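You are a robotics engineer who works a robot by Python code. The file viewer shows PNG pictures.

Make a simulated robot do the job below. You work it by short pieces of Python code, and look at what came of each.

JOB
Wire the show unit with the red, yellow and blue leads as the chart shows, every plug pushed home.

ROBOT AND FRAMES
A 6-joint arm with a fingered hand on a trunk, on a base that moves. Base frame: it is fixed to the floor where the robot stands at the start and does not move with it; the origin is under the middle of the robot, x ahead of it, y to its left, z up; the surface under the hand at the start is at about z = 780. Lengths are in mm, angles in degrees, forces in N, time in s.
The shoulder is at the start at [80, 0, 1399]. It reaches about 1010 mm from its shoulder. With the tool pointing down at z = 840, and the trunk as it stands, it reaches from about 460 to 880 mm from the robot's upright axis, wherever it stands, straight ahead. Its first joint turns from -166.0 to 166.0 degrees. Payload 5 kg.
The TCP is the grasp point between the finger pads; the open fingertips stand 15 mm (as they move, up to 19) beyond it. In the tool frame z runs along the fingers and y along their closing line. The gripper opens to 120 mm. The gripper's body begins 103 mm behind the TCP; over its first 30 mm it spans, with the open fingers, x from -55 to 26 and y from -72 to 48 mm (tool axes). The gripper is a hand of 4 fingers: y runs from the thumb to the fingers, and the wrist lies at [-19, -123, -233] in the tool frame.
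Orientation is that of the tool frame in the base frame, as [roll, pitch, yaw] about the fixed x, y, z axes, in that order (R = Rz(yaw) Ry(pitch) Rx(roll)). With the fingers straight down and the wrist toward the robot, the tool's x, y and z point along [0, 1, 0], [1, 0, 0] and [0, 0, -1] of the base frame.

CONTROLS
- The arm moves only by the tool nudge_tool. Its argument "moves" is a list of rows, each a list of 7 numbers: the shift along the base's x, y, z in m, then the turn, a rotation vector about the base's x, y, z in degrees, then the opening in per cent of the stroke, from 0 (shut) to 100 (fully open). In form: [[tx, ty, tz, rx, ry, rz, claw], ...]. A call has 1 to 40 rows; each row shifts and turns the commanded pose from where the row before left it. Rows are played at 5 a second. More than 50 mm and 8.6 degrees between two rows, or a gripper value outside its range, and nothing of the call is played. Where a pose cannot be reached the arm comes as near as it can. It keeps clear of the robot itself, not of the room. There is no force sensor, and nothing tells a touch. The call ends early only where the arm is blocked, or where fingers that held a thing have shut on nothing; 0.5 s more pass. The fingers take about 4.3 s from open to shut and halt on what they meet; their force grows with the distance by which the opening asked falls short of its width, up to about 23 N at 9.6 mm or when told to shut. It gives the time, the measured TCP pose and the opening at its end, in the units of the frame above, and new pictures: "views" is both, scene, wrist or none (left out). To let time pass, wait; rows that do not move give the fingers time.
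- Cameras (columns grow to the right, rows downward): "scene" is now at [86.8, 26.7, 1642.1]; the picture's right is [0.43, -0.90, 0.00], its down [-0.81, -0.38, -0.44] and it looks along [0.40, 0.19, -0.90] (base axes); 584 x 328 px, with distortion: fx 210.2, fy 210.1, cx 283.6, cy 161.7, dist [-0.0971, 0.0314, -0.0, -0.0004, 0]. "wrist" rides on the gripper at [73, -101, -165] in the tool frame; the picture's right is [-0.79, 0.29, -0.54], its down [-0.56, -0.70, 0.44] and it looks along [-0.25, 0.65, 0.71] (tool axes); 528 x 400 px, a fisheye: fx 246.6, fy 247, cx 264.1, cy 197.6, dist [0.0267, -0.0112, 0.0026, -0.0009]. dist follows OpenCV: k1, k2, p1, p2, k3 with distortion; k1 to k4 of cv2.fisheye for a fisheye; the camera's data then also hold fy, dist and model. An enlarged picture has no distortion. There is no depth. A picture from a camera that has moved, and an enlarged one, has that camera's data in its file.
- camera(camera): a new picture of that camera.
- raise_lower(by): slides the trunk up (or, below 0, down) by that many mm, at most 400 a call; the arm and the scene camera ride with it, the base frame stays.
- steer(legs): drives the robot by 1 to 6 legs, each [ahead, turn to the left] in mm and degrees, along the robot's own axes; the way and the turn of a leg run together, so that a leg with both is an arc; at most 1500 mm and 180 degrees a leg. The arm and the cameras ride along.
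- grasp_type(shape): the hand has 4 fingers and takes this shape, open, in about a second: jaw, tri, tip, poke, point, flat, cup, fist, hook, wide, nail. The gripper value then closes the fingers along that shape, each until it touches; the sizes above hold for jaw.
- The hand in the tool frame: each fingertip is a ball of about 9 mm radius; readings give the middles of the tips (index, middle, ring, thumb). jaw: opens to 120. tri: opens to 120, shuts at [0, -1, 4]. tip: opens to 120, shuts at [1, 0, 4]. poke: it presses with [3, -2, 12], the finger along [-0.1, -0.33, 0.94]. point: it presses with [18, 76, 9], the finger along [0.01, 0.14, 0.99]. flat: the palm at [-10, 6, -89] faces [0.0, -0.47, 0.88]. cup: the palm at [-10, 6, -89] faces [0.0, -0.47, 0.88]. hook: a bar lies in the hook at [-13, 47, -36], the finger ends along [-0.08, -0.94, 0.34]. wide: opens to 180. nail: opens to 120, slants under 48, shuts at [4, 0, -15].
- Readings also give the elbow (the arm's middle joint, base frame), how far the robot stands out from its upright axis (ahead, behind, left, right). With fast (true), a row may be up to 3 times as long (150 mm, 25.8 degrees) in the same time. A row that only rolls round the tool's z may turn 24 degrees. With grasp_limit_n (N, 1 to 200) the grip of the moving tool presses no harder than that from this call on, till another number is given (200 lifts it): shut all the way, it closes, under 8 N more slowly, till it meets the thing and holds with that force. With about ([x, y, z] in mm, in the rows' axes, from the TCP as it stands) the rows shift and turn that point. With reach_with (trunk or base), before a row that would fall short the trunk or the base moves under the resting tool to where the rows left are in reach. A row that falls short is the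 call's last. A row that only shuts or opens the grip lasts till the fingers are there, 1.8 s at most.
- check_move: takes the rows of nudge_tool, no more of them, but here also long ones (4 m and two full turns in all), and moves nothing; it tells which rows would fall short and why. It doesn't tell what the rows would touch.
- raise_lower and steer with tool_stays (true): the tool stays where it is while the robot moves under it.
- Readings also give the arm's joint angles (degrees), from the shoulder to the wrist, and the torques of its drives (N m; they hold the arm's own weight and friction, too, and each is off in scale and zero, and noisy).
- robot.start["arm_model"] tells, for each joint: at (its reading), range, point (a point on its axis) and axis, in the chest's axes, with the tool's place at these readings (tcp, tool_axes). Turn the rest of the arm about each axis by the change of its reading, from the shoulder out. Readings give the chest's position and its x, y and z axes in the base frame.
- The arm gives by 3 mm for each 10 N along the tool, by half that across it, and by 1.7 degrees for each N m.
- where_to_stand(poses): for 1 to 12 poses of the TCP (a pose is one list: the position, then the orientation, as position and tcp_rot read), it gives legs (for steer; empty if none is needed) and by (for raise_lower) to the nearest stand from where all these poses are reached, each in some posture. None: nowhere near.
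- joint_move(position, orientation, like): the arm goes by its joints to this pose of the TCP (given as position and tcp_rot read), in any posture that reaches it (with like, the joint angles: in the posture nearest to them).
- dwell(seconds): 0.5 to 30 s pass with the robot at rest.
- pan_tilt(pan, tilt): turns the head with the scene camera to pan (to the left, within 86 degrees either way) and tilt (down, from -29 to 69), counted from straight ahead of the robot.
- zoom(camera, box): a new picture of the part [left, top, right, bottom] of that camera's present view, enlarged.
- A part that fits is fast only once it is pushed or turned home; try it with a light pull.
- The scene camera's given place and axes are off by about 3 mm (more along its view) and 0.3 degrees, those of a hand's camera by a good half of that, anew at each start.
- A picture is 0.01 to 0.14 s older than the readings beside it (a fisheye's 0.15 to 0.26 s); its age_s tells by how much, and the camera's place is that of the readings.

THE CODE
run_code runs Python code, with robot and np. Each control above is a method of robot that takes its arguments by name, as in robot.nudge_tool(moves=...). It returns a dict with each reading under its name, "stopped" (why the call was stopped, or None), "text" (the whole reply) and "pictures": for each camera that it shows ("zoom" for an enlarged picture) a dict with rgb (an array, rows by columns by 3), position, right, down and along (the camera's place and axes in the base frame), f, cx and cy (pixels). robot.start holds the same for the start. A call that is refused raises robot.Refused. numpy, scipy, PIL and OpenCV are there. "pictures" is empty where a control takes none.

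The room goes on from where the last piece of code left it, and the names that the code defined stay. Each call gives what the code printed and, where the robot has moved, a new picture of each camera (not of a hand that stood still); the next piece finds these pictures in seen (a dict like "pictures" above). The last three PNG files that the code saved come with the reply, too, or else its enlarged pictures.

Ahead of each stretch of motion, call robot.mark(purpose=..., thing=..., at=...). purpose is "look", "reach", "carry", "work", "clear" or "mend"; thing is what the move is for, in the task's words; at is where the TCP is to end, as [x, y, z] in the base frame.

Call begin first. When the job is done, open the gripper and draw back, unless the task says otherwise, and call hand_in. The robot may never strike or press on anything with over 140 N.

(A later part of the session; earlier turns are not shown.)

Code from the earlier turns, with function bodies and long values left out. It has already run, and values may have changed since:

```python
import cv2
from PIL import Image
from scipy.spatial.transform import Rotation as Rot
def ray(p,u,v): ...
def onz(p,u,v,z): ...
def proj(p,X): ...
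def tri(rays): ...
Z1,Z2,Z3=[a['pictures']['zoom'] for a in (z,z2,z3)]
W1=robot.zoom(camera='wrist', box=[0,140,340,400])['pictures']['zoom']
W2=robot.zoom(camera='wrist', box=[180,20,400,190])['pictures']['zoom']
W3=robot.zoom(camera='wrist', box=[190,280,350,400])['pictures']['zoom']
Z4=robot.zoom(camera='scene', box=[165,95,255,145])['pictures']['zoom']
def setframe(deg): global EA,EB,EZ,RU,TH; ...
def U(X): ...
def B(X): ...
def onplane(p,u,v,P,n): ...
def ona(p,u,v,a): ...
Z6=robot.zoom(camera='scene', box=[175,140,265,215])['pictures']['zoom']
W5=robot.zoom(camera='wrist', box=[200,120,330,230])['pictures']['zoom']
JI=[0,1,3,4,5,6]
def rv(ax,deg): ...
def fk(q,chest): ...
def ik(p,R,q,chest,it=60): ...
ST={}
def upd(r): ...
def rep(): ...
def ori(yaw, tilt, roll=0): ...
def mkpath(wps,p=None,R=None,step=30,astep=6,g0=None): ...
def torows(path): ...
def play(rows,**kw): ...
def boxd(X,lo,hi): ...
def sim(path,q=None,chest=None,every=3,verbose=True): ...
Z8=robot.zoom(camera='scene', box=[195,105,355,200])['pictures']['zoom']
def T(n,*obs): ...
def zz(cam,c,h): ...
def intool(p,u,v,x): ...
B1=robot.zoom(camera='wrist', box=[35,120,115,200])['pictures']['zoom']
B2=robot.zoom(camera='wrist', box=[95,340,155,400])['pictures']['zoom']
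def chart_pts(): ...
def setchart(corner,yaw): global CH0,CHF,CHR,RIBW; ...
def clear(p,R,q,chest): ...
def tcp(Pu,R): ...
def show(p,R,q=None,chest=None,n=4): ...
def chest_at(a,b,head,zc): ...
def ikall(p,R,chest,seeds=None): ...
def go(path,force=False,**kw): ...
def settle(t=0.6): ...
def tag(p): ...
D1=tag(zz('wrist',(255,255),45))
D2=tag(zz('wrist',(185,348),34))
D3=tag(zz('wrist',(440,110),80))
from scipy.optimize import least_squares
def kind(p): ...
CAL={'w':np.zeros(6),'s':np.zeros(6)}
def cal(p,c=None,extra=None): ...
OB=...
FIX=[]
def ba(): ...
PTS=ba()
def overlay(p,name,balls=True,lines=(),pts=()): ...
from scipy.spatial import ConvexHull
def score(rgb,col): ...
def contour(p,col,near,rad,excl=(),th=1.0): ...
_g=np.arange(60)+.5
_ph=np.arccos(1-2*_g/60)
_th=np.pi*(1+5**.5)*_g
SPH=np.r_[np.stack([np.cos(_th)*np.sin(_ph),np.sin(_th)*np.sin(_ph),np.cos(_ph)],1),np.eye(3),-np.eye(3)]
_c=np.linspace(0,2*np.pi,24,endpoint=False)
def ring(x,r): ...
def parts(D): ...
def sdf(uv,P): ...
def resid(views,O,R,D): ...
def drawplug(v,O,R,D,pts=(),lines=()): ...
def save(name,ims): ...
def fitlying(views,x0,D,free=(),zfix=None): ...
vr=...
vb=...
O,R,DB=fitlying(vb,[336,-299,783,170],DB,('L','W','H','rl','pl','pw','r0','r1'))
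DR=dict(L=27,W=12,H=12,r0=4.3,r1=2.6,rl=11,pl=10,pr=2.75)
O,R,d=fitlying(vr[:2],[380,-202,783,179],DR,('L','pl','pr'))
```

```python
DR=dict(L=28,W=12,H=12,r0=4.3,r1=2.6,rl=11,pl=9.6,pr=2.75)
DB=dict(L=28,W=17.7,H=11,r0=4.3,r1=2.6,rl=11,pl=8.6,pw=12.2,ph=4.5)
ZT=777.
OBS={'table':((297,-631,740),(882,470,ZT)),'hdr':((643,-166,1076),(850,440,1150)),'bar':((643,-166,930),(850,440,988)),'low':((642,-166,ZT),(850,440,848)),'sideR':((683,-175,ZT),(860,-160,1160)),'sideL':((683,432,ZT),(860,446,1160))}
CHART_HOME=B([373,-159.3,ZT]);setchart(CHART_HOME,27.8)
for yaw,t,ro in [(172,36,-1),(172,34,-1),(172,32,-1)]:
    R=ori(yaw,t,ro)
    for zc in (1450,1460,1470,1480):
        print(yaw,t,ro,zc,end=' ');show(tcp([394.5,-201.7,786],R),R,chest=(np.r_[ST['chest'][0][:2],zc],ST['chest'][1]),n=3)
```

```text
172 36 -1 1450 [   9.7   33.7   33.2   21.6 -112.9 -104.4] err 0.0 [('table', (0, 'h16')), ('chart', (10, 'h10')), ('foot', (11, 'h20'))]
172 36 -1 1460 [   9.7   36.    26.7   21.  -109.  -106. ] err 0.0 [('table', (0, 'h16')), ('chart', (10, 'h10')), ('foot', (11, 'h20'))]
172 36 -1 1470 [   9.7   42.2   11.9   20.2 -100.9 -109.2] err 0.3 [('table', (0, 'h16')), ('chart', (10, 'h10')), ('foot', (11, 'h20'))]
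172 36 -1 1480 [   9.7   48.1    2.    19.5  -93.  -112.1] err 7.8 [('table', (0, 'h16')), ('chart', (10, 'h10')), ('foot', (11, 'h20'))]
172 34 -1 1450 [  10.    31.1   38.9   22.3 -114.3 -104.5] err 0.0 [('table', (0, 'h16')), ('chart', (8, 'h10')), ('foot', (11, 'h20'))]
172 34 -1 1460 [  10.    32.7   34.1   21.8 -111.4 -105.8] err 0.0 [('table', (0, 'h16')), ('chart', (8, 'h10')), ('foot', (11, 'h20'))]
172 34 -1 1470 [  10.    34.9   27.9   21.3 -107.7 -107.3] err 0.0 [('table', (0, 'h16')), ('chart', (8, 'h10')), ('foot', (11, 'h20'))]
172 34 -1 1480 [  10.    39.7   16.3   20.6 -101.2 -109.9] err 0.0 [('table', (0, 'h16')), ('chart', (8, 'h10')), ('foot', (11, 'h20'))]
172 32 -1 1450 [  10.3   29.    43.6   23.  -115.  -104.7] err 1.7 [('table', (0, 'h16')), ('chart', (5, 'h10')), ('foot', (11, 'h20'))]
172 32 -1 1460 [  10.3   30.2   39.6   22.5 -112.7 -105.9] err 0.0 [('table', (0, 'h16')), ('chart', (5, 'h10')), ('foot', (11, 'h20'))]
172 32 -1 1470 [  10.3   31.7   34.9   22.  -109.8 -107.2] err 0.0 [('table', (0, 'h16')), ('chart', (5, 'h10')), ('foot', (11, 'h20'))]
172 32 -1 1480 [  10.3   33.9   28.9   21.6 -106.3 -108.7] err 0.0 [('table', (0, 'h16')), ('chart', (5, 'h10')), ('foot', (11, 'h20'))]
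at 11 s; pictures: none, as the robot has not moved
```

```python
Rg=ori(172,34,-1)
robot.mark(purpose='reach',thing='red lead',at=list(tcp([394.5,-201.7,786],Rg)))
upd(robot.raise_lower(by=-19));rep()
pc=mkpath([(tcp([398,-207,803],Rg),Rg,26),(tcp([394.5,-202,791],Rg),Rg,23)],step=8)
sim(pc,every=1)
go(pc);settle()
E1=tag(zz('wrist',(255,245),45));overlay(E1,'o1.png')
```

```text
t 11.5 stop None | U [ 410.8 -219.7  833. ] open 35.8 q [  11.9   38.1    0.    28.8   24.  -114.7 -105. ] 
 tips [[-0.2, 26.1, 4.5], [-11.3, -5.1, -55.2], [-33.5, -8.2, -65.1], [-0.5, -26.8, 2.5]] 
 torq [-0.41, 22.87, -0.06, 6.51, 0.69, -1.41, -0.01] chest [  -0.3   -0.6 1463.7] [-1.2, -2.4, 0.2]
0 [ 408.3 -216.6  826.3] [  11.4   36.4   31.8   23.7 -115.  -104.6] err 0.3 dq 3 [('chart', (24, 'h10')), ('table', (36, 'h16'))]
1 [ 405.7 -213.6  819.5] [  11.    35.    33.8   23.2 -114.8 -104.6] err 0.0 dq 2 [('chart', (19, 'h10')), ('table', (30, 'h16'))]
2 [ 403.2 -210.5  812.8] [  10.6   33.7   35.5   22.7 -114.4 -104.7] err 0.0 dq 2 [('chart', (15, 'h10')), ('table', (24, 'h16'))]
3 [ 400.6 -207.4  806. ] [  10.1   32.5   37.    22.1 -113.9 -104.8] err 0.0 dq 2 [('chart', (10, 'h10')), ('table', (17, 'h16'))]
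4 [ 398.9 -204.9  800. ] [  10.    32.5   35.8   22.  -112.8 -105.2] err 0.0 dq 1 [('chart', (8, 'h10')), ('table', (11, 'h16'))]
5 [ 397.1 -202.4  794. ] [   9.9   32.7   34.4   21.9 -111.6 -105.6] err 0.0 dq 1 [('table', (5, 'h16')), ('chart', (7, 'h10'))]
t 13.1 stop None | U [ 397.3 -202.8  795.1] open 30.0 q [   9.8   33.1    0.    33.7   21.5 -111.3 -105.6] 
 tips [[2.0, 22.9, 5.1], [-12.4, -4.3, -57.0], [-33.0, -7.7, -65.3], [0.8, -23.4, 3.3]] 
 torq [-0.24, 17.6, 0.08, 5.97, 0.41, -0.82, -0.13] chest [  -0.2   -0.5 1463.8] [-1.2, -2.4, 0.2]
t 13.7 stop None | U [ 397.8 -202.8  795.5] open 27.3 q [   9.7   33.     0.    34.    21.5 -111.4 -105.4] 
 tips [[2.0, 22.9, 5.1], [-12.4, -4.3, -57.0], [-33.0, -7.7, -65.3], [2.2, -22.7, 3.5]] 
 torq [-0.55, 16.77, -0.01, 5.7, 0.47, -0.42, -0.22] chest [  -0.4   -0.5 1463.7] [-1.2, -2.4, 0.2]
at 14 s; pictures: scene, wrist, o1.png
```

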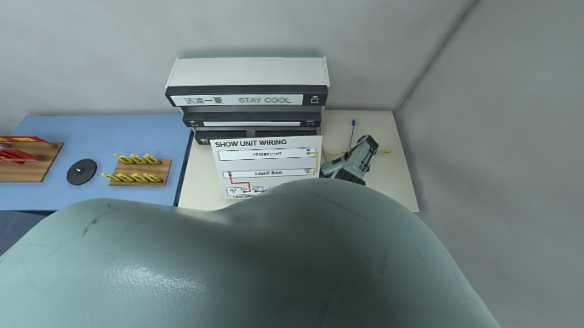

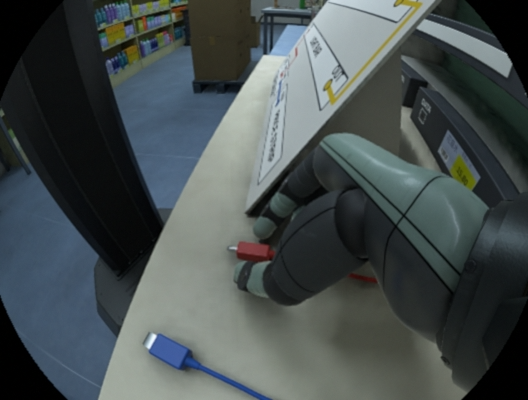

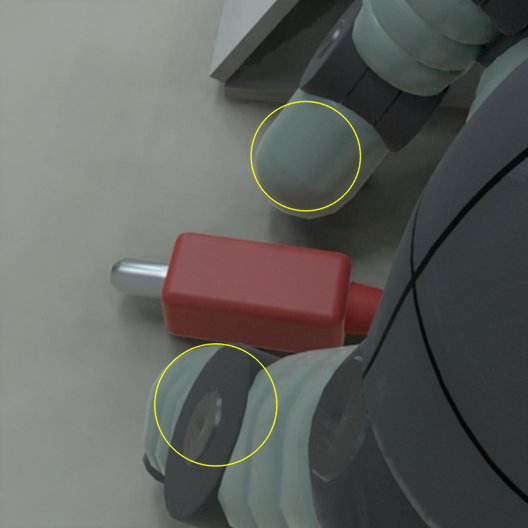

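```python
ve=(E1,contour(E1,'r',(265,290),125,[[(200,340),(350,345),(385,335),(400,250),(420,400),(200,400)],[(375,270),(400,270),(400,350),(368,350)]]),[(145,261),(125,258.5),(110,275),(125,292),(145,295)])
O,R,d=fitlying([ve],[378.4,-201.7,783,180],DR)
O,R,d=fitlying([ve],[378.4,-201.7,783,180],DR,zfix=783)
O,R,d=fitlying(vr[:2]+[ve],[378.4,-201.7,783,180],DR)
print(U(onz(cal(E1),210,74,782.8)))
print([U(ST['p']+ST['R']@t) for t in np.array(ST['r']['fingertips'])])
E2=zz('wrist',(320,160),50);E3=zz('scene',(325,165),27)
save('o1.png',[drawplug(ve,O,R,d),E2['rgb'],E3['rgb']])
```

```text
front [ 379.6 -204.2  789.8] yaw 180.6 {} med res 0.56
front [ 378.2 -200.1  783. ] yaw 181.0 {} med res 0.74
front [ 378.4 -201.3  784.1] yaw 180.4 {} med res 1.44
[ 375.3 -157.1  782.8]
[array([ 396.4, -179.4,  792.6]), array([ 439.1, -213.1,  835.6]), array([ 460.2, -219.3,  830.9]), array([ 391. , -224.7,  793.6])]
at 14 s; pictures: o1.png
```

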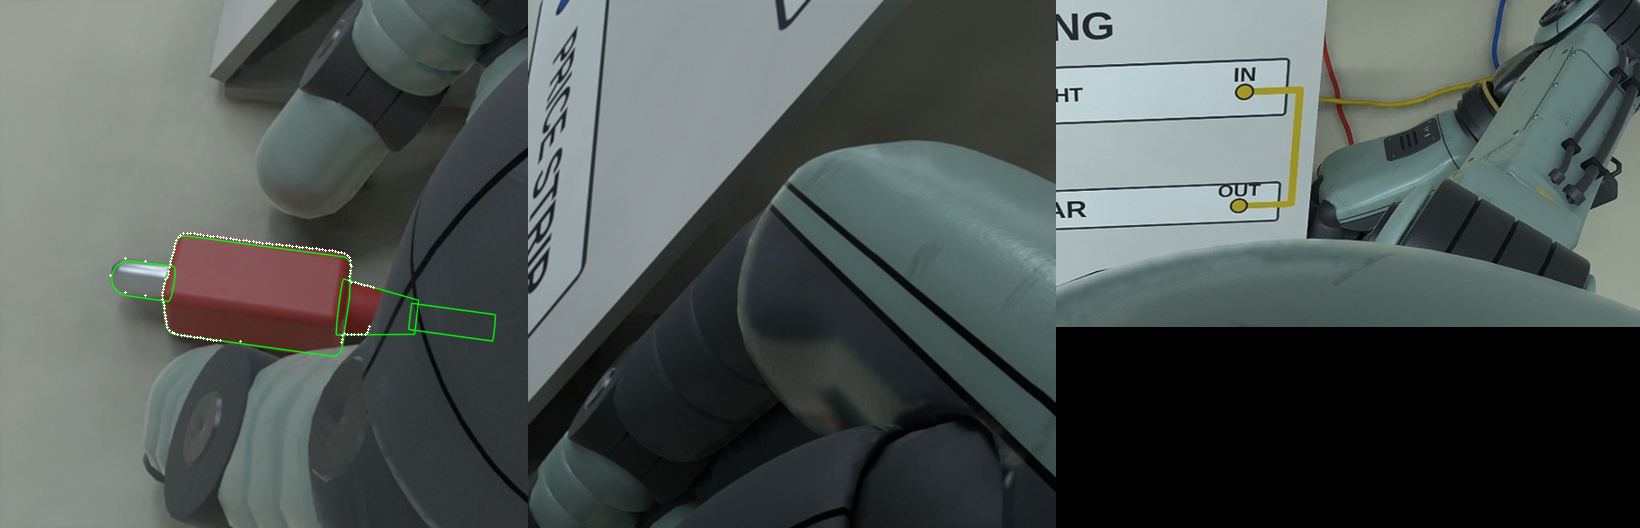

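```python
def rel(dU=(0,0,0),rotU=(0,0,0),g=None,n=1):
    g=ST['g'] if g is None else g
    return [[float(v) for v in np.r_[B(dU)/1000/n,B(rotU)/n,g]] for _ in range(n)]
play(rel((-0.5,1.5,-7),n=2))
print([U(ST['p']+ST['R']@t) for t in np.array(ST['r']['fingertips'])[[0,3]]])
play(rel(g=0));settle()
print([U(ST['p']+ST['R']@t) for t in np.array(ST['r']['fingertips'])[[0,3]]])
F1=tag(zz('wrist',(255,245),45));overlay(F1,'o1.png')
```

```text
t 14.6 stop None | U [ 400.3 -202.4  794.6] open 29.6 q [   9.5   34.     0.    31.8   21.3 -110.3 -105.6] 
 tips [[2.0, 22.9, 5.1], [-12.4, -4.3, -57.0], [-33.0, -7.7, -65.3], [2.7, -24.0, 3.4]] 
 torq [-0.42, 11.69, 0.21, 3.99, -0.03, 2.36, -0.82] chest [  -2.     1.6 1465.9] [-1.2, -2.4, 0.2]
[array([ 398.9, -179.1,  791.6]), array([ 393. , -225.6,  793.2])]
t 15.5 stop None | U [ 398.5 -201.4  791.2] open 21.2 q [   9.7   34.2    0.    30.7   21.4 -109.7 -106.2] 
 tips [[2.0, 11.7, 1.6], [-11.5, -3.7, -65.8], [-32.3, -7.2, -74.4], [5.1, -13.4, 1.0]] 
 torq [-0.63, 15.2, -0.15, 4.23, 0.18, 1.32, -0.49] chest [  -0.8   -0.2 1463.5] [-1.2, -2.4, 0.2]
t 16.1 stop None | U [ 398.5 -201.5  791.2] open 20.8 q [   9.7   34.3    0.    30.6   21.4 -109.7 -106.2] 
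 tips [[2.4, 12.0, 1.4], [-11.1, -3.2, -69.4], [-34.3, -5.9, -77.5], [4.4, -13.1, 1.8]] 
 torq [-0.72, 15.08, 0.12, 4.32, 0.28, 1.26, -0.47] chest [  -0.8    0.  1463.5] [-1.2, -2.4, 0.2]
[array([ 397.4, -189.3,  791.6]), array([ 392.1, -213.9,  792. ])]
at 16 s; pictures: scene, wrist, o1.png
```

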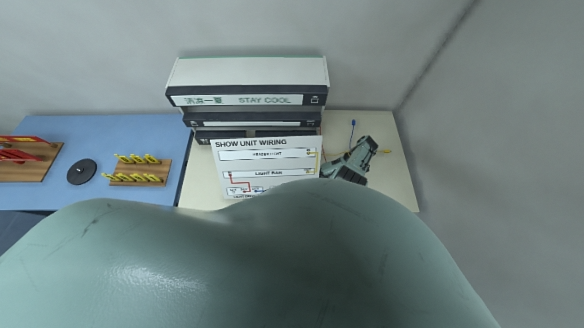

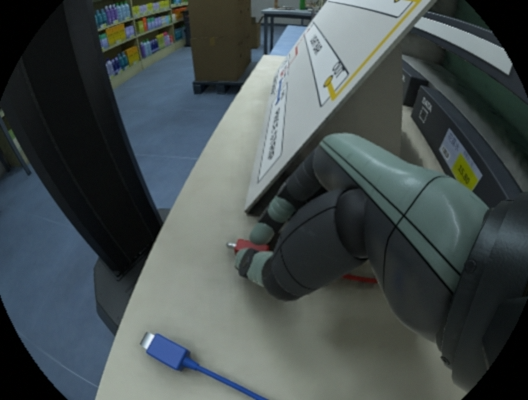

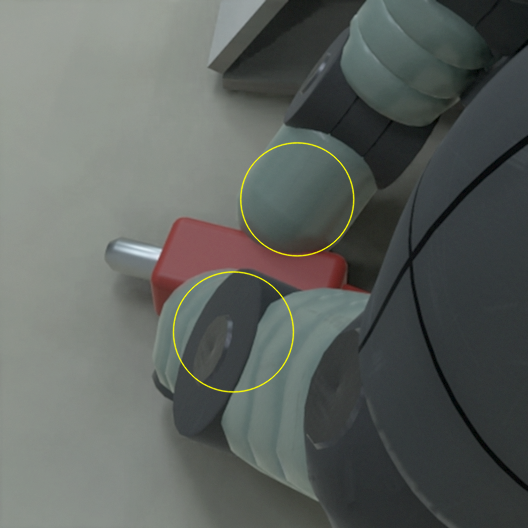

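```python
robot.mark(purpose='carry',thing='red lead',at=list(B([600,320,815])))
play(rel((2,-2,8),n=2)+rel((12,-14,16),n=2));settle()
F2=tag(zz('wrist',(255,245),40));overlay(F2,'o1.png')
```

```text
clock: 17.5
position: [463.9, -24.3, 809.7]
tcp_rot: [178.8, -34.2, -162.5]
opening: 4.8
shape: tip
fingertips: [[1.9, 12.0, 5.3], [-11.6, -3.6, -56.0], [-33.4, -9.1, -66.1], [-0.1, -11.1, 4.2]]
joint angles: [10.3, 36.6, 0.0, 29.8, 21.3, -111.2, -106.2]
joint torques: [-0.4, 21.93, 0.05, 7.14, 0.71, -1.49, 0.04]
elbow: [348.6, -49.9, 1159.9]
joints allow a turn about the tool's z of: [190.0, 0.0]
trunk travel left (down, up): [-744.0, 96.0]
robot x, y, heading: [-1.2, -2.4, 0.2]
stands out: [705.0, 296.0, 338.0, 338.0]
chest position: [-1.0, -0.4, 1465.1]
chest axes: [[1.0, 0.0, 0.0], [0.0, 1.0, 0.0], [0.0, 0.0, 1.0]]
head pan, tilt: [25.3, 63.6]
stopped in row 4: the held thing left the tool; the commanded pose is now the measured one
t 17.5 stop stopped in row 4: the held thing left the tool; the commanded pose is now the measured one | U [ 410.9 -216.6  809.7] open 4.8 q [  10.3   36.6    0.    29.8   21.3 -111.2 -106.2] 
 tips [[1.9, 12.0, 5.3], [-11.6, -3.6, -56.0], [-33.4, -9.1, -66.1], [-0.1, -11.1, 4.2]] 
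 torq [-0.4, 21.93, 0.05, 7.14, 0.71, -1.49, 0.04] chest [  -1.1    0.1 1465.1] [-1.2, -2.4, 0.2]
t 18.1 stop None | U [ 411.  -216.8  809.7] open 0.1 q [  10.3   36.6    0.    29.8   21.3 -111.2 -106.2] 
 tips [[3.8, 5.5, 5.1], [-10.5, -3.3, -59.1], [-32.9, -7.9, -68.2], [-0.2, -6.0, 3.2]] 
 torq [-0.49, 21.93, -0.05, 6.92, 0.73, -1.44, 0.04] chest [  -1.    -0.1 1465.1] [-1.2, -2.4, 0.2]
at 18 s; pictures: scene, wrist, o1.png
```

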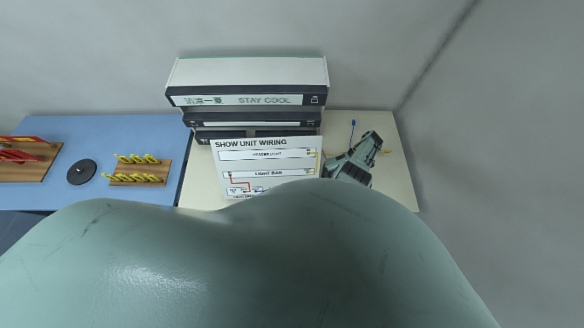

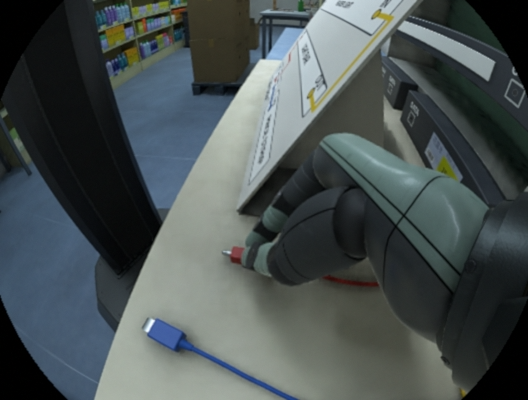

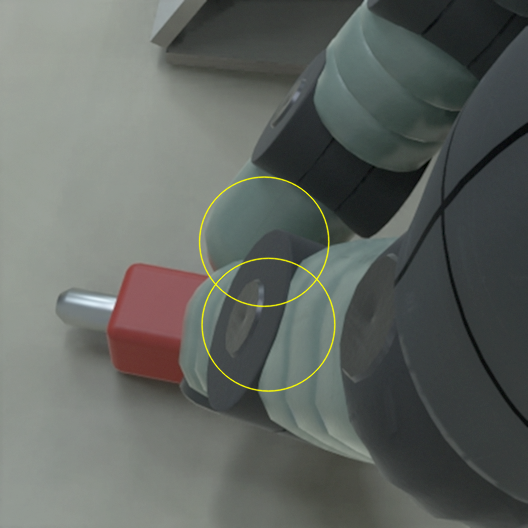

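```python
vf=(F2,contour(F2,'r',(140,320),75,[[(178,400),(178,330),(190,295),(212,270),(260,270),(260,400)]]),[(95,293),(72,289),(55,304),(70,324),(95,328)])
O,R,d=fitlying([vf],[378.4,-201.7,783,180],DR,zfix=783)
robot.mark(purpose='mend',thing='red lead',at=list(B([394,-202,790])))
play(rel((8,-14,6),n=1))
upd(robot.grasp_type(shape='nail'));ST['g']=100;rep()
play(rel(g=20));play(rel(g=20));settle()
G1=tag(zz('wrist',(268,245),50));overlay(G1,'o1.png')
```

```text
front [ 383.5 -211.1  783. ] yaw 176.6 {} med res 0.87
t 18.8 stop None | U [ 419.6 -231.1  816.2] open 0.1 q [  10.9   43.     0.    18.2   20.2 -106.6 -108.7] 
 tips [[2.1, 7.3, 4.4], [-10.1, -4.1, -65.7], [-33.3, -6.7, -72.2], [0.0, -7.8, 2.9]] 
 torq [-0.74, 23.11, 0.15, 6.54, 0.76, -1.59, 0.09] chest [   2.    -0.5 1464.5] [-1.2, -2.4, 0.2]
t 19.7 stop None | U [ 419.6 -230.7  816. ] open 110.5 q [  10.9   42.9    0.    18.4   20.3 -106.7 -108.6] 
 tips [[1.2, 67.5, 3.6], [-10.5, -3.8, -56.6], [-31.9, -9.3, -65.8], [0.3, -68.1, 3.5]] 
 torq [-0.36, 23.24, 0.05, 6.36, 0.67, -1.5, 0.03] chest [   1.7   -0.  1464.6] [-1.2, -2.4, 0.2]
t 22.3 stop None | U [ 419.5 -230.7  816. ] open 24.5 q [  10.9   42.9    0.    18.4   20.3 -106.6 -108.6] 
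 tips [[4.4, 21.1, -14.1], [-10.5, -3.8, -56.6], [-33.3, -8.8, -66.8], [1.7, -22.6, -16.3]] 
 torq [-0.5, 23.49, 0.1, 6.32, 0.68, -1.47, 0.05] chest [   0.4   -0.2 1465.7] [-1.2, -2.4, 0.2]
t 22.7 stop None | U [ 419.6 -230.6  816.1] open 24.5 q [  10.9   42.9    0.    18.4   20.3 -106.6 -108.6] 
 tips [[3.7, 22.6, -15.1], [-10.8, -4.0, -54.7], [-32.9, -7.1, -65.0], [3.4, -21.5, -17.0]] 
 torq [-0.42, 23.55, -0.09, 6.33, 0.68, -1.51, 0.05] chest [   0.4   -0.1 1465.7] [-1.2, -2.4, 0.2]
t 23.3 stop None | U [ 419.5 -230.7  816.1] open 24.5 q [  10.9   42.9    0.    18.4   20.3 -106.6 -108.6] 
 tips [[3.7, 22.6, -15.1], [-10.8, -4.0, -54.7], [-32.9, -7.1, -65.0], [3.4, -21.5, -17.0]] 
 torq [-0.54, 23.51, 0.13, 6.25, 0.66, -1.48, 0.02] chest [   0.4   -0.1 1465.7] [-1.2, -2.4, 0.2]
at 23 s; pictures: scene, wrist, o1.png
```

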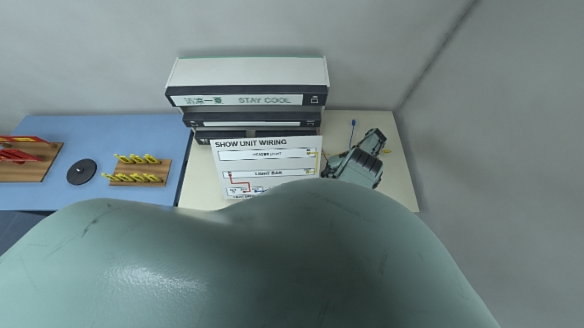

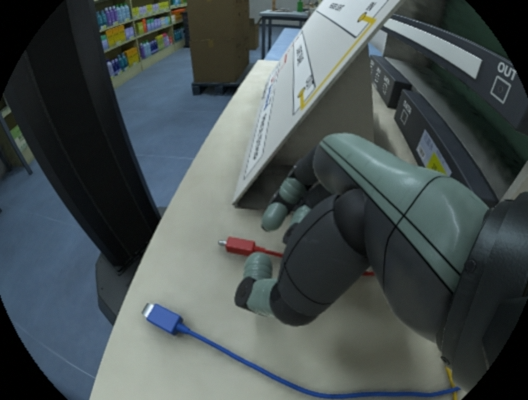

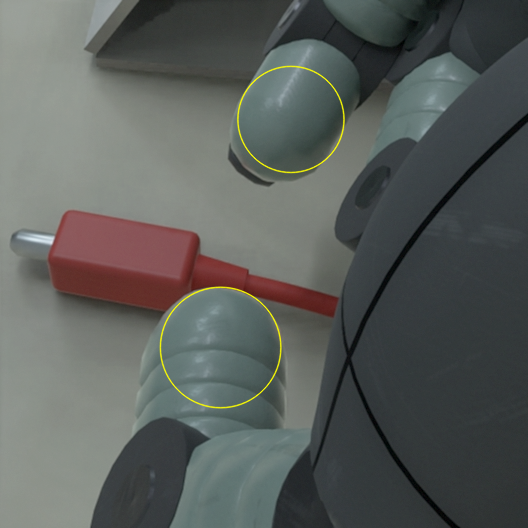

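```python
PIN=np.array([3.5,0,-15.5])
HAND=[((73,-103,-172),20),((45,-95,-178),10),((-19,-123,-233),55),((-19,-100,-203),34),((-19,-81,-177),34),((-19,-60,-152),34),
      ((-3,-32,-132),24),((-33,-32,-132),24),((2,0,-113),19),((-38,0,-113),20),((8,37,-90),14),((-14,37,-90),14),((-40,37,-93),15),((2,-24,-108),20),
      ((0,-45,-64),16),((2,-47,-26),12),((3,-22,-16),10),((6,42,-65),12),((5,46,-42),11),((4,36,-24),10),((3.5,22,-15),10),((-13,41,-36),10),((-35,41,-40),10),((-12,12,-33),9),((-34,10,-41),9)]
vg=(G1,contour(G1,'r',(150,265),112,[[(160,320),(180,296),(205,283),(240,286),(290,320)]]),[(38,232),(22,229),(10,241),(20,255),(38,258)])
O,R,d=fitlying([vg],[383,-211,783,177],DR,zfix=783)
O2,R2,d=fitlying([vg],[383,-211,783,177],DR)
Pg=U(O-16*R[:,0]);Pg[2]=789;print(Pg)
for yaw,t,ro in [(174,28,0)]:
    R=ori(yaw,t,ro)
    for zc in (1465,1475,1485,1495):
        print(yaw,t,ro,zc,end=' ');show(tcp(Pg,R),R,chest=(np.r_[ST['chest'][0][:2],zc],ST['chest'][1]),n=3)
```

```text
front [ 383.2 -210.9  783. ] yaw 177.0 {} med res 1.16
front [ 384.8 -214.6  789.1] yaw 176.6 {} med res 0.46
[ 399.2 -211.7  789. ]
174 28 0 1465 [  10.9   29.4   39.4   20.9 -109.1 -110.6] err 0.0 [('table', (2, 'h20')), ('chart', (6, 'h18')), ('foot', (13, 'h22'))]
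174 28 0 1475 [  10.9   31.    34.6   20.5 -106.1 -111.8] err 0.0 [('table', (2, 'h20')), ('chart', (6, 'h18')), ('foot', (13, 'h22'))]
174 28 0 1485 [  10.9   33.3   28.3   20.1 -102.3 -113.2] err 0.0 [('table', (2, 'h20')), ('chart', (6, 'h18')), ('foot', (13, 'h22'))]
174 28 0 1495 [  10.9   37.9   17.    19.8  -96.  -115.6] err 0.0 [('table', (2, 'h20')), ('chart', (6, 'h18')), ('foot', (13, 'h22'))]
at 23 s; pictures: none, as the robot has not moved
```

```python
Rg=ori(174,28,0)
def tipsU(): return [U(ST['p']+ST['R']@t) for t in np.array(ST['r']['fingertips'])[[0,3]]]
robot.mark(purpose='mend',thing='red lead',at=list(tcp(Pg,Rg)))
pc=mkpath([(tcp(Pg+[5,-3,21],Rg),Rg,20),(tcp(Pg+[0,0.5,4],Rg),Rg,20,6)],step=12)
sim(pc,every=1)
go(pc);settle();print(tipsU())
G2=tag(zz('wrist',(268,250),40));overlay(G2,'o1.png')
```

```text
0 [ 413.  -225.2  809. ] [  10.9   36.2   31.3   20.9 -110.9 -107.9] err 0.0 dq 13 [('chart', (19, 'h18')), ('table', (37, 'h20'))]
1 [ 406.5 -219.8  801.8] [  10.9   31.9   39.    21.3 -112.6 -108.2] err 0.0 dq 8 [('chart', (12, 'h18')), ('table', (30, 'h20'))]
2 [ 400.  -214.3  794.7] [  10.9   28.4   44.9   21.5 -113.2 -108.8] err 0.0 dq 6 [('chart', (5, 'h18')), ('table', (23, 'h20'))]
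3 [ 398.8 -213.4  790.4] [  10.9   28.5   44.    21.4 -112.5 -109.2] err 0.0 dq 1 [('chart', (4, 'h18')), ('table', (18, 'h20'))]
4 [ 397.5 -212.6  786.2] [  10.9   28.6   43.    21.3 -111.7 -109.5] err 0.0 dq 1 [('chart', (4, 'h18')), ('table', (14, 'h20'))]
5 [ 396.3 -211.7  781.9] [  10.9   28.7   42.    21.1 -110.8 -109.8] err 0.0 dq 1 [('chart', (4, 'h18')), ('table', (10, 'h20'))]
6 [ 395.  -210.8  777.7] [  10.9   28.8   41.    21.  -110.  -110.2] err 0.0 dq 1 [('chart', (5, 'h18')), ('table', (6, 'h20'))]
t 25.1 stop None | U [ 393.3 -211.   777.9] open 24.5 q [  10.9   28.6    0.    41.7   21.1 -110.6 -109.9] 
 tips [[3.7, 22.6, -15.1], [-10.8, -4.0, -54.7], [-32.9, -7.1, -65.0], [3.4, -21.5, -17.0]] 
 torq [-0.47, 19.54, 0.03, 7.54, 0.73, -1.36, 0.03] chest [   0.5   -0.1 1465.7] [-1.2, -2.4, 0.2]
t 25.7 stop None | U [ 393.2 -211.   778. ] open 24.5 q [  10.9   28.5    0.    41.8   21.1 -110.7 -109.9] 
 tips [[3.7, 22.6, -15.1], [-10.8, -4.0, -54.7], [-32.9, -7.1, -65.0], [3.4, -21.5, -17.0]] 
 torq [-0.39, 19.62, -0.06, 7.32, 0.77, -1.34, 0.07] chest [   0.5   -0.2 1465.7] [-1.2, -2.4, 0.2]
[array([ 399.4, -189. ,  793.1]), array([ 395.9, -232.9,  794.5])]
at 26 s; pictures: scene, wrist, o1.png
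```

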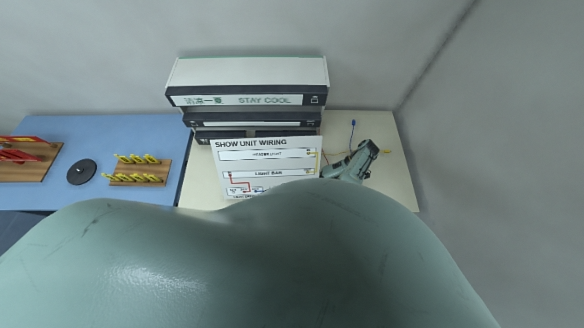

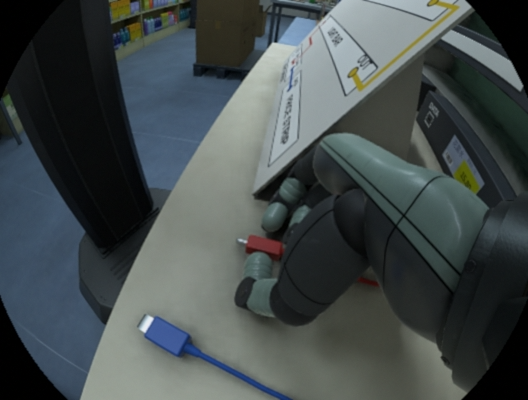

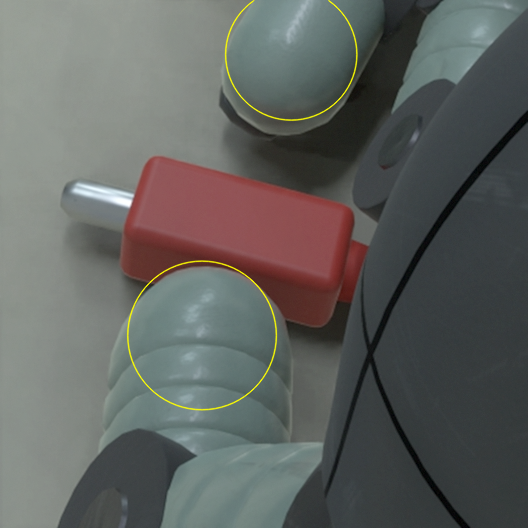

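```python
def wrench_tau(F,P=None):
    pp,RR,pts,axs=fk(ST['q'],ST['chest']);P=pp+RR@PIN if P is None else P
    return np.cross(axs,(P-pts)/1000)@np.array(F,float)
def tq(): return np.array(ST['r']['joint torques'])[JI]
print('tau change for 5 N up',np.round(-wrench_tau([0,0,5]),2).tolist())
def touchdown(first=(0,0,-3),step=1.2,nmax=5,thr=2.0):
    t0=tq();tips0=np.array(ST['r']['fingertips'])
    for i in range(nmax):
        play(rel(first if i==0 else (0,0,-step)))
        j=-wrench_tau([0,0,1])[3:];dt=(tq()-t0)[3:];F=float(j@dt/(j@j))
        print('  F~%.1f'%F,np.round(tq()-t0,2).tolist(),tipsU())
        if F>thr: break
    return F
F=touchdown((1.5,0,-3))
G3=tag(zz('wrist',(268,250),40));overlay(G3,'o1.png')
```

```text
tau change for 5 N up [0.0, -1.84, -0.69, -0.22, 0.81, -0.14]
t 26.3 stop None | U [ 395.3 -210.6  775.4] open 24.5 q [  10.8   29.2    0.    40.1   21.  -109.7 -110.2] 
 tips [[3.7, 22.6, -15.1], [-10.8, -4.0, -54.7], [-32.9, -7.1, -65.0], [3.4, -21.5, -17.0]] 
 torq [-0.41, 19.67, -0.04, 7.44, 0.77, -1.44, 0.07] chest [   0.5   -0.1 1465.7] [-1.2, -2.4, 0.2]
  F~-0.6 [-0.02, 0.05, 0.12, 0.0, -0.1, 0.0] [array([ 401.6, -188.6,  790.5]), array([ 398. , -232.6,  791.9])]
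t 26.9 stop None | U [ 397.1 -210.7  773.6] open 24.7 q [  10.8   29.5    0.    39.3   21.  -109.1 -110.3] 
 tips [[4.4, 21.4, -15.4], [-10.8, -4.0, -54.7], [-32.9, -7.1, -65.0], [3.4, -21.5, -17.0]] 
 torq [-0.03, 19.04, 0.1, 6.33, 0.59, -0.74, -0.09] chest [   0.     0.  1465.7] [-1.2, -2.4, 0.2]
  F~3.8 [0.36, -0.58, -0.99, -0.18, 0.6, -0.16] [array([ 402.7, -189.8,  789.3]), array([ 399.9, -232.6,  790.2])]
at 27 s; pictures: scene, wrist, o1.png
```

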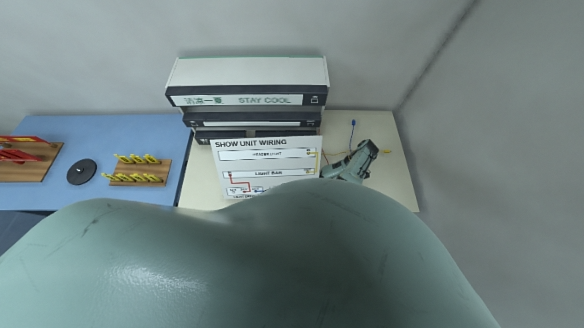

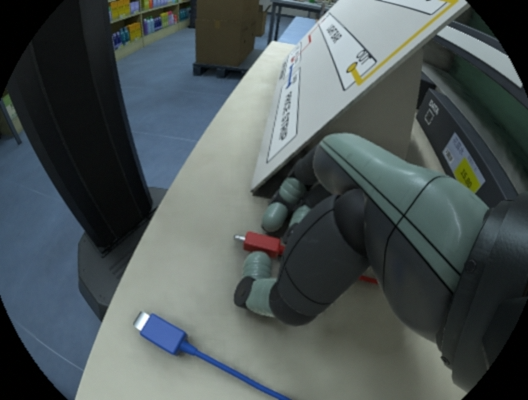

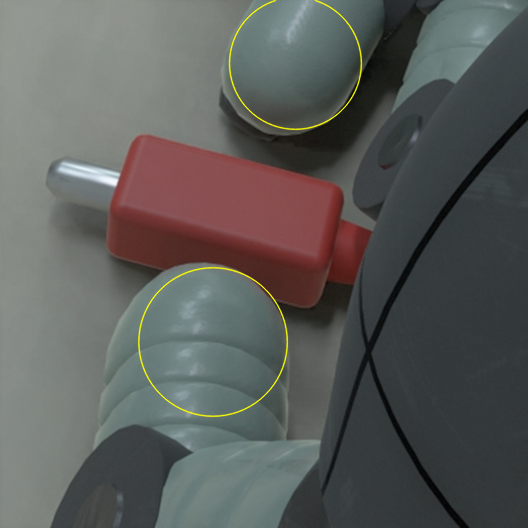

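```python
play(rel(g=0,n=2),grasp_limit_n=5)
G4=tag(zz('wrist',(268,250),40))
robot.mark(purpose='carry',thing='red lead',at=list(B([600,320,815])))
play(rel((0,-1,6))+rel((3,-8,10)));settle()
G5=tag(zz('wrist',(268,250),40));save('o1.png',[G4['rgb'],G5['rgb']])
```

```text
t 28.6 stop None | U [ 397.3 -211.1  773.4] open 8.0 q [  10.8   29.5    0.    39.3   20.9 -109.1 -110.4] 
 tips [[5.5, 11.9, -14.8], [-11.4, -3.4, -61.3], [-32.9, -7.8, -72.0], [3.3, -17.2, -17.2]] 
 torq [-0.57, 18.95, -0.05, 6.57, 0.82, -1.02, -0.01] chest [   0.2   -0.1 1465.6] [-1.2, -2.4, 0.2]
t 29.5 stop None | U [ 398.4 -220.2  789.4] open 7.7 q [  11.5   29.6    0.    41.9   20.9 -112.  -109.9] 
 tips [[5.0, 11.3, -13.4], [-11.4, -3.5, -63.9], [-32.6, -6.8, -72.8], [3.3, -17.2, -17.2]] 
 torq [-0.65, 20.67, -0.05, 7.11, 0.85, -1.27, 0.09] chest [   0.5   -0.3 1465.6] [-1.2, -2.4, 0.2]
t 30.2 stop None | U [ 398.7 -219.9  789.6] open 7.7 q [  11.4   29.7    0.    41.8   20.9 -111.9 -109.9] 
 tips [[5.0, 11.3, -13.4], [-11.4, -3.5, -63.9], [-33.2, -5.8, -72.8], [3.3, -17.2, -17.2]] 
 torq [-0.49, 20.7, 0.14, 7.39, 0.72, -1.34, 0.04] chest [   0.4   -0.1 1465.7] [-1.2, -2.4, 0.2]
at 30 s; pictures: scene, wrist, o1.png
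```

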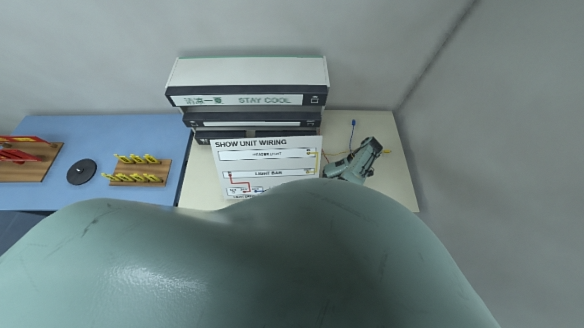

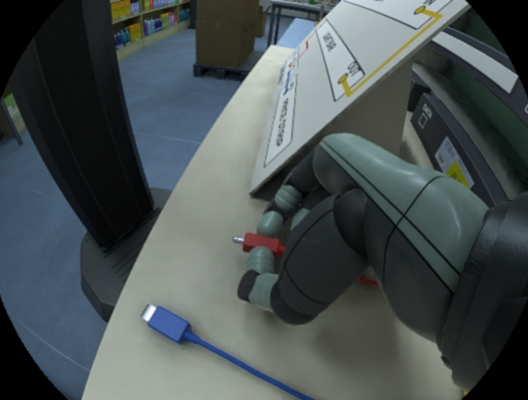

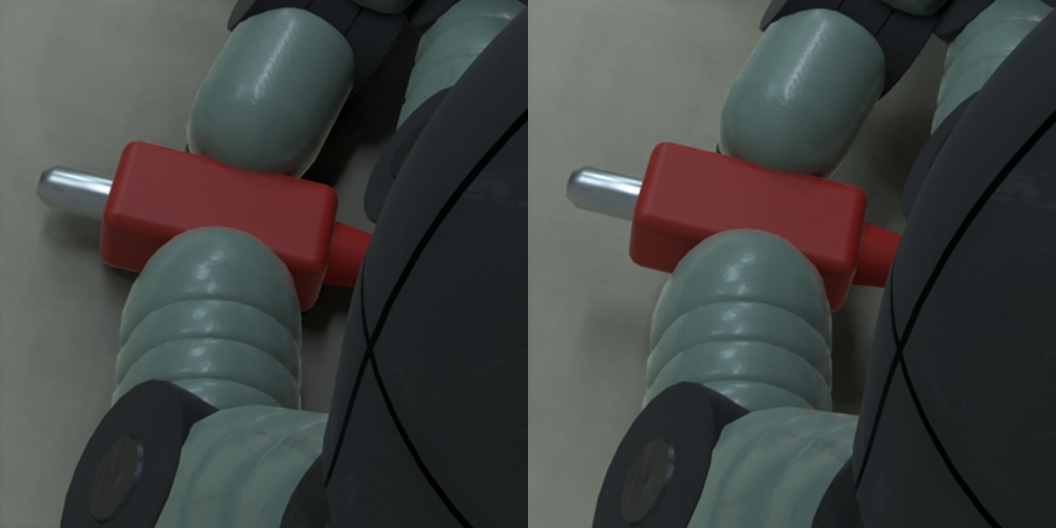

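```python
def campose_tool(p):
    P,R=p['tcp'];return (p['position']-P)@R, np.stack([p['right'],p['down'],p['along']])@R
for p in (D1,E1,G2,G5): a,b=campose_tool(p);print(a,np.round(b.ravel(),4).tolist())
R1=ori(140,28)
pc=mkpath([(tcp([430,-250,815],R1),R1,0)],step=15)
sim(pc)
go(pc);settle()
G6=tag(zz('wrist',(268,250),40))
play(rel(n=3),grasp_limit_n=11);settle(1.0)
G7=tag(zz('wrist',(268,250),40));save('o1.png',[G6['rgb'],G7['rgb']])
```

```text
[  73.  -102.4 -165.1] [-0.7897, 0.2882, -0.5417, -0.5596, -0.7004, 0.4431, -0.2517, 0.653, 0.7143]
[  72.4 -101.6 -165.6] [-0.7895, 0.287, -0.5426, -0.5597, -0.6999, 0.4439, -0.2524, 0.654, 0.7131]
[  72.8 -101.8 -167.2] [-0.7888, 0.2895, -0.5423, -0.5601, -0.702, 0.44, -0.2534, 0.6507, 0.7157]
[  71.8 -101.5 -166. ] [-0.7889, 0.2885, -0.5425, -0.5596, -0.7022, 0.4403, -0.2539, 0.6508, 0.7154]
0 [ 403.4 -224.5  791.3] [  13.3   30.    41.3   23.5 -110.5 -106.4] err 0.0 dq 3 [('table', (19, 'h20')), ('chart', (20, 'h18'))]
3 [ 417.4 -238.2  796.3] [  18.5   28.9   44.2   30.7 -106.8  -95. ] err 0.0 dq 4 [('table', (24, 'h20')), ('chart', (50, 'h18'))]
5 [ 426.8 -247.3  799.7] [  21.5   27.1   48.    35.  -104.1  -87. ] err 0.0 dq 4 [('table', (28, 'h20')), ('chart', (70, 'h18'))]
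t 32.0 stop None | U [ 426.  -248.2  799.3] open 7.8 q [  21.5   26.7    0.    49.    35.1 -104.3  -86.6] 
 tips [[5.0, 11.3, -13.4], [-11.4, -3.5, -63.9], [-33.2, -5.8, -72.8], [3.3, -17.2, -17.2]] 
 torq [-0.17, 20.08, -0.08, 7.92, 1.32, -0.87, 0.08] chest [   0.5   -0.3 1465.6] [-1.2, -2.4, 0.2]
t 32.6 stop None | U [ 426.  -248.4  799.6] open 7.8 q [  21.5   26.7    0.    49.    35.1 -104.3  -86.7] 
 tips [[5.0, 11.3, -13.4], [-11.4, -3.5, -63.9], [-33.2, -5.8, -72.8], [3.3, -17.2, -17.2]] 
 torq [-0.41, 20.14, 0.06, 7.96, 1.24, -0.94, 0.07] chest [   0.5   -0.1 1465.7] [-1.2, -2.4, 0.2]
t 33.3 stop None | U [ 425.9 -248.4  799.6] open 7.3 q [  21.5   26.7    0.    49.    35.1 -104.3  -86.7] 
 tips [[5.0, 11.3, -13.4], [-10.4, -3.9, -66.5], [-33.4, -6.0, -74.9], [3.3, -17.2, -17.2]] 
 torq [-0.37, 20.07, -0.01, 7.93, 1.25, -0.96, 0.09] chest [   0.4   -0.2 1465.7] [-1.2, -2.4, 0.2]
t 34.3 stop None | U [ 426.  -248.4  799.6] open 7.4 q [  21.5   26.7    0.    49.    35.1 -104.3  -86.7] 
 tips [[5.0, 11.3, -13.4], [-10.4, -3.9, -66.5], [-33.6, -4.6, -75.9], [3.3, -17.2, -17.2]] 
 torq [-0.42, 20.08, 0.11, 7.9, 1.25, -0.96, 0.09] chest [   0.4   -0.2 1465.7] [-1.2, -2.4, 0.2]
at 34 s; pictures: scene, wrist, o1.png
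```

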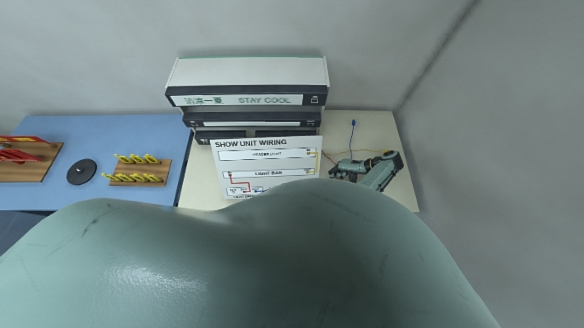

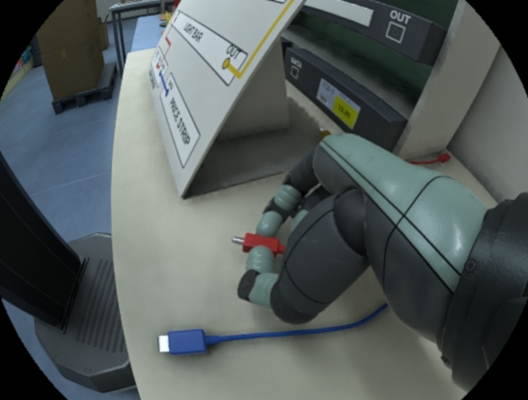

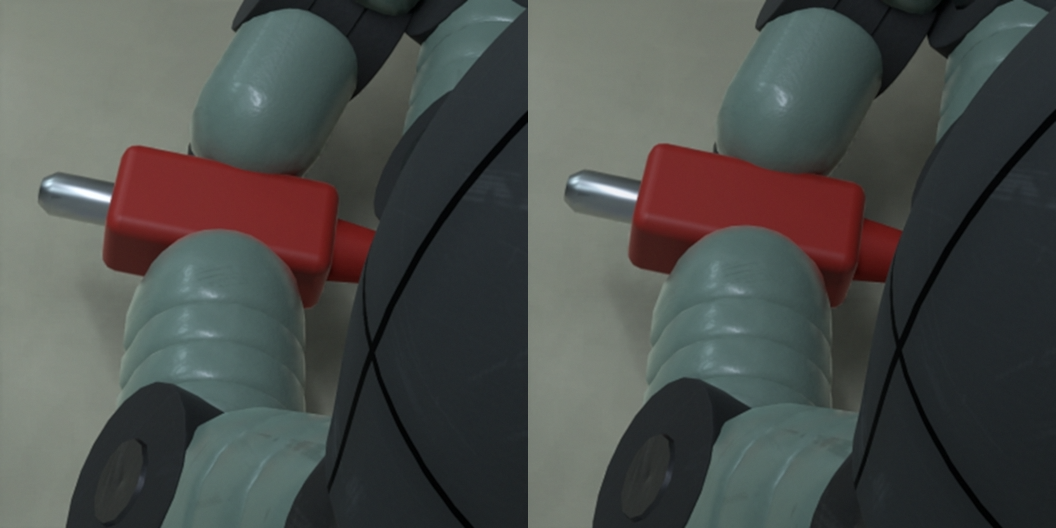

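```python
def W(P,yaw,t,ro=0,g=None,s=None):
    R=ori(yaw,t,ro);return (tcp(P,R),R,g) if s is None else (tcp(P,R),R,g,s)
pl=mkpath([W([490,-262,930],100,33),W([545,-245,1090],45,50),W([585,-225,1180],15,62)],step=25)
q=sim(pl)
print(robot.check_move(moves=torows(pl))['text'])
print(U(onz(cal(seen['wrist']),443,158,783)))
```

```text
0 [ 435.  -249.6  816.1] [  22.5   25.4   53.5   37.8 -104.8  -80.5] err 0.0 dq 6 [('table', (44, 'h20')), ('chart', (77, 'h18'))]
3 [ 462.  -253.1  865.6] [  24.6   21.3   67.5   44.9 -104.   -60.7] err 0.0 dq 7 [('chart', (91, 'h20')), ('table', (93, 'h20'))]
6 [ 489.  -256.6  915.1] [  25.5   17.4   80.9   48.6 -100.1  -40.7] err 0.0 dq 7 [('chart', (102, 'h20')), ('bar', (135, 'h18'))]
9 [ 507.9 -251.1  963.8] [ 26.4  12.4  93.4  52.  -94.3 -22.4] err 0.0 dq 6 [('chart', (93, 'h16')), ('bar', (133, 'h19'))]
12 [ 526.7 -245.5 1012.5] [ 25.4   7.4 105.7  50.6 -86.6  -3.3] err 0.0 dq 6 [('chart', (83, 'h16')), ('bar', (133, 'h20'))]
15 [ 545.5 -240.  1061.1] [ 21.7   3.2 117.2  42.8 -78.8  17.8] err 0.0 dq 7 [('chart', (72, 'h15')), ('hdr', (118, 'h20'))]
18 [ 566.7 -232.8 1108.1] [ 14.5  -0.2 126.4  29.1 -70.1  39.5] err 0.0 dq 7 [('chart', (82, 'h15')), ('hdr', (102, 'h16'))]
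21 [ 589.2 -224.6 1154.3] [  3.3  -1.1 132.3   7.  -64.8  64.8] err 0.0 dq 9 [('hdr', (76, 'h16')), ('sideR', (108, 'h16'))]
22 [ 596.6 -221.9 1169.6] [ -1.1  -0.4 133.4  -1.8 -65.   73.7] err 0.0 dq 9 [('hdr', (70, 'h16')), ('sideR', (100, 'h16'))]
every row is in reach
fingertips at the last pose, as now bent (base frame): [[634.0, 35.0, 1181.0], [583.0, 13.0, 1191.0], [568.0, 1.0, 1176.0], [613.0, 54.0, 1180.0]]
[ 821.8 -197.5  783. ]
at 34 s; pictures: scene, wrist
```

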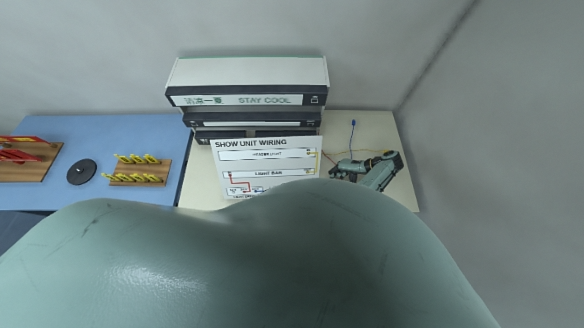

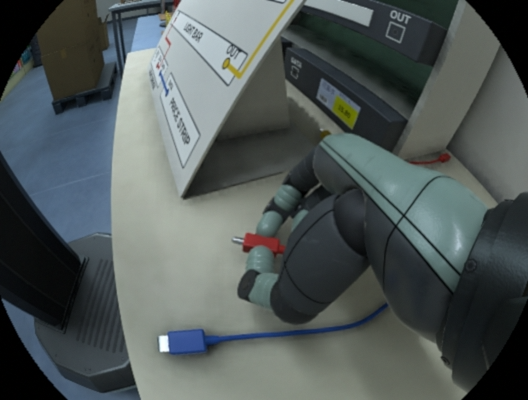

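```python
robot.mark(purpose='carry',thing='red lead',at=list(B([620,392,950])))
pl=mkpath([W([490,-262,930],100,33),W([535,-248,1090],45,50)],step=25)
go(pl)
H1=zz('scene',(335,135),45)
```

```text
t 38.2 stop None | U [ 543.  -240.7 1077. ] open 6.5 q [ 21.2   1.5   0.  121.5  39.8 -77.4  24.4] 
 tips [[5.3, 11.3, -14.2], [-11.0, -3.0, -70.0], [-32.7, -6.0, -77.1], [3.9, -16.3, -18.2]] 
 torq [0.1, 11.88, 0.03, 9.91, 1.27, 1.6, 0.0] chest [   0.3    0.2 1465.7] [-1.2, -2.4, 0.2]
at 38 s; pictures: scene, wrist, 098_zoom.png
```

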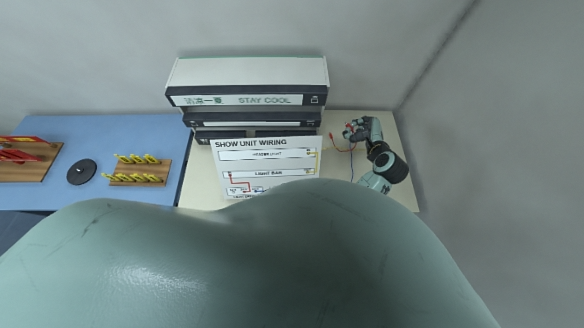

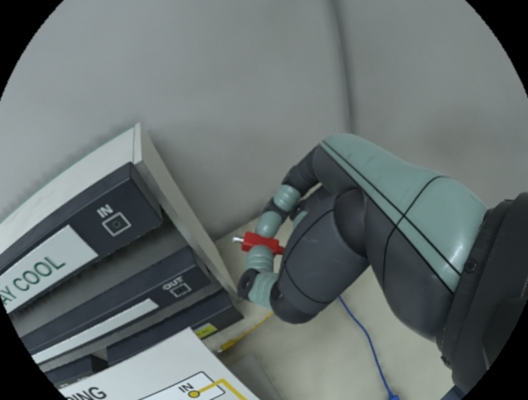

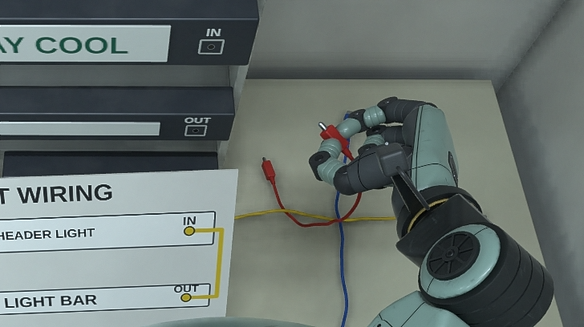

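```python
G8=tag(zz('wrist',(268,250),40));H2=tag(zz('wrist',(116,222),34));H3=tag(zz('wrist',(180,288),34));H4=tag(zz('scene',(350,128),27));H5=zz('scene',(300,115),27)
save('o1.png',[G7['rgb'],G8['rgb']]);save('o2.png',[H2['rgb'],H3['rgb']]);save('o3.png',[H4['rgb'],H5['rgb']])
```

```text
at 39 s; pictures: o1.png, o2.png, o3.png
```

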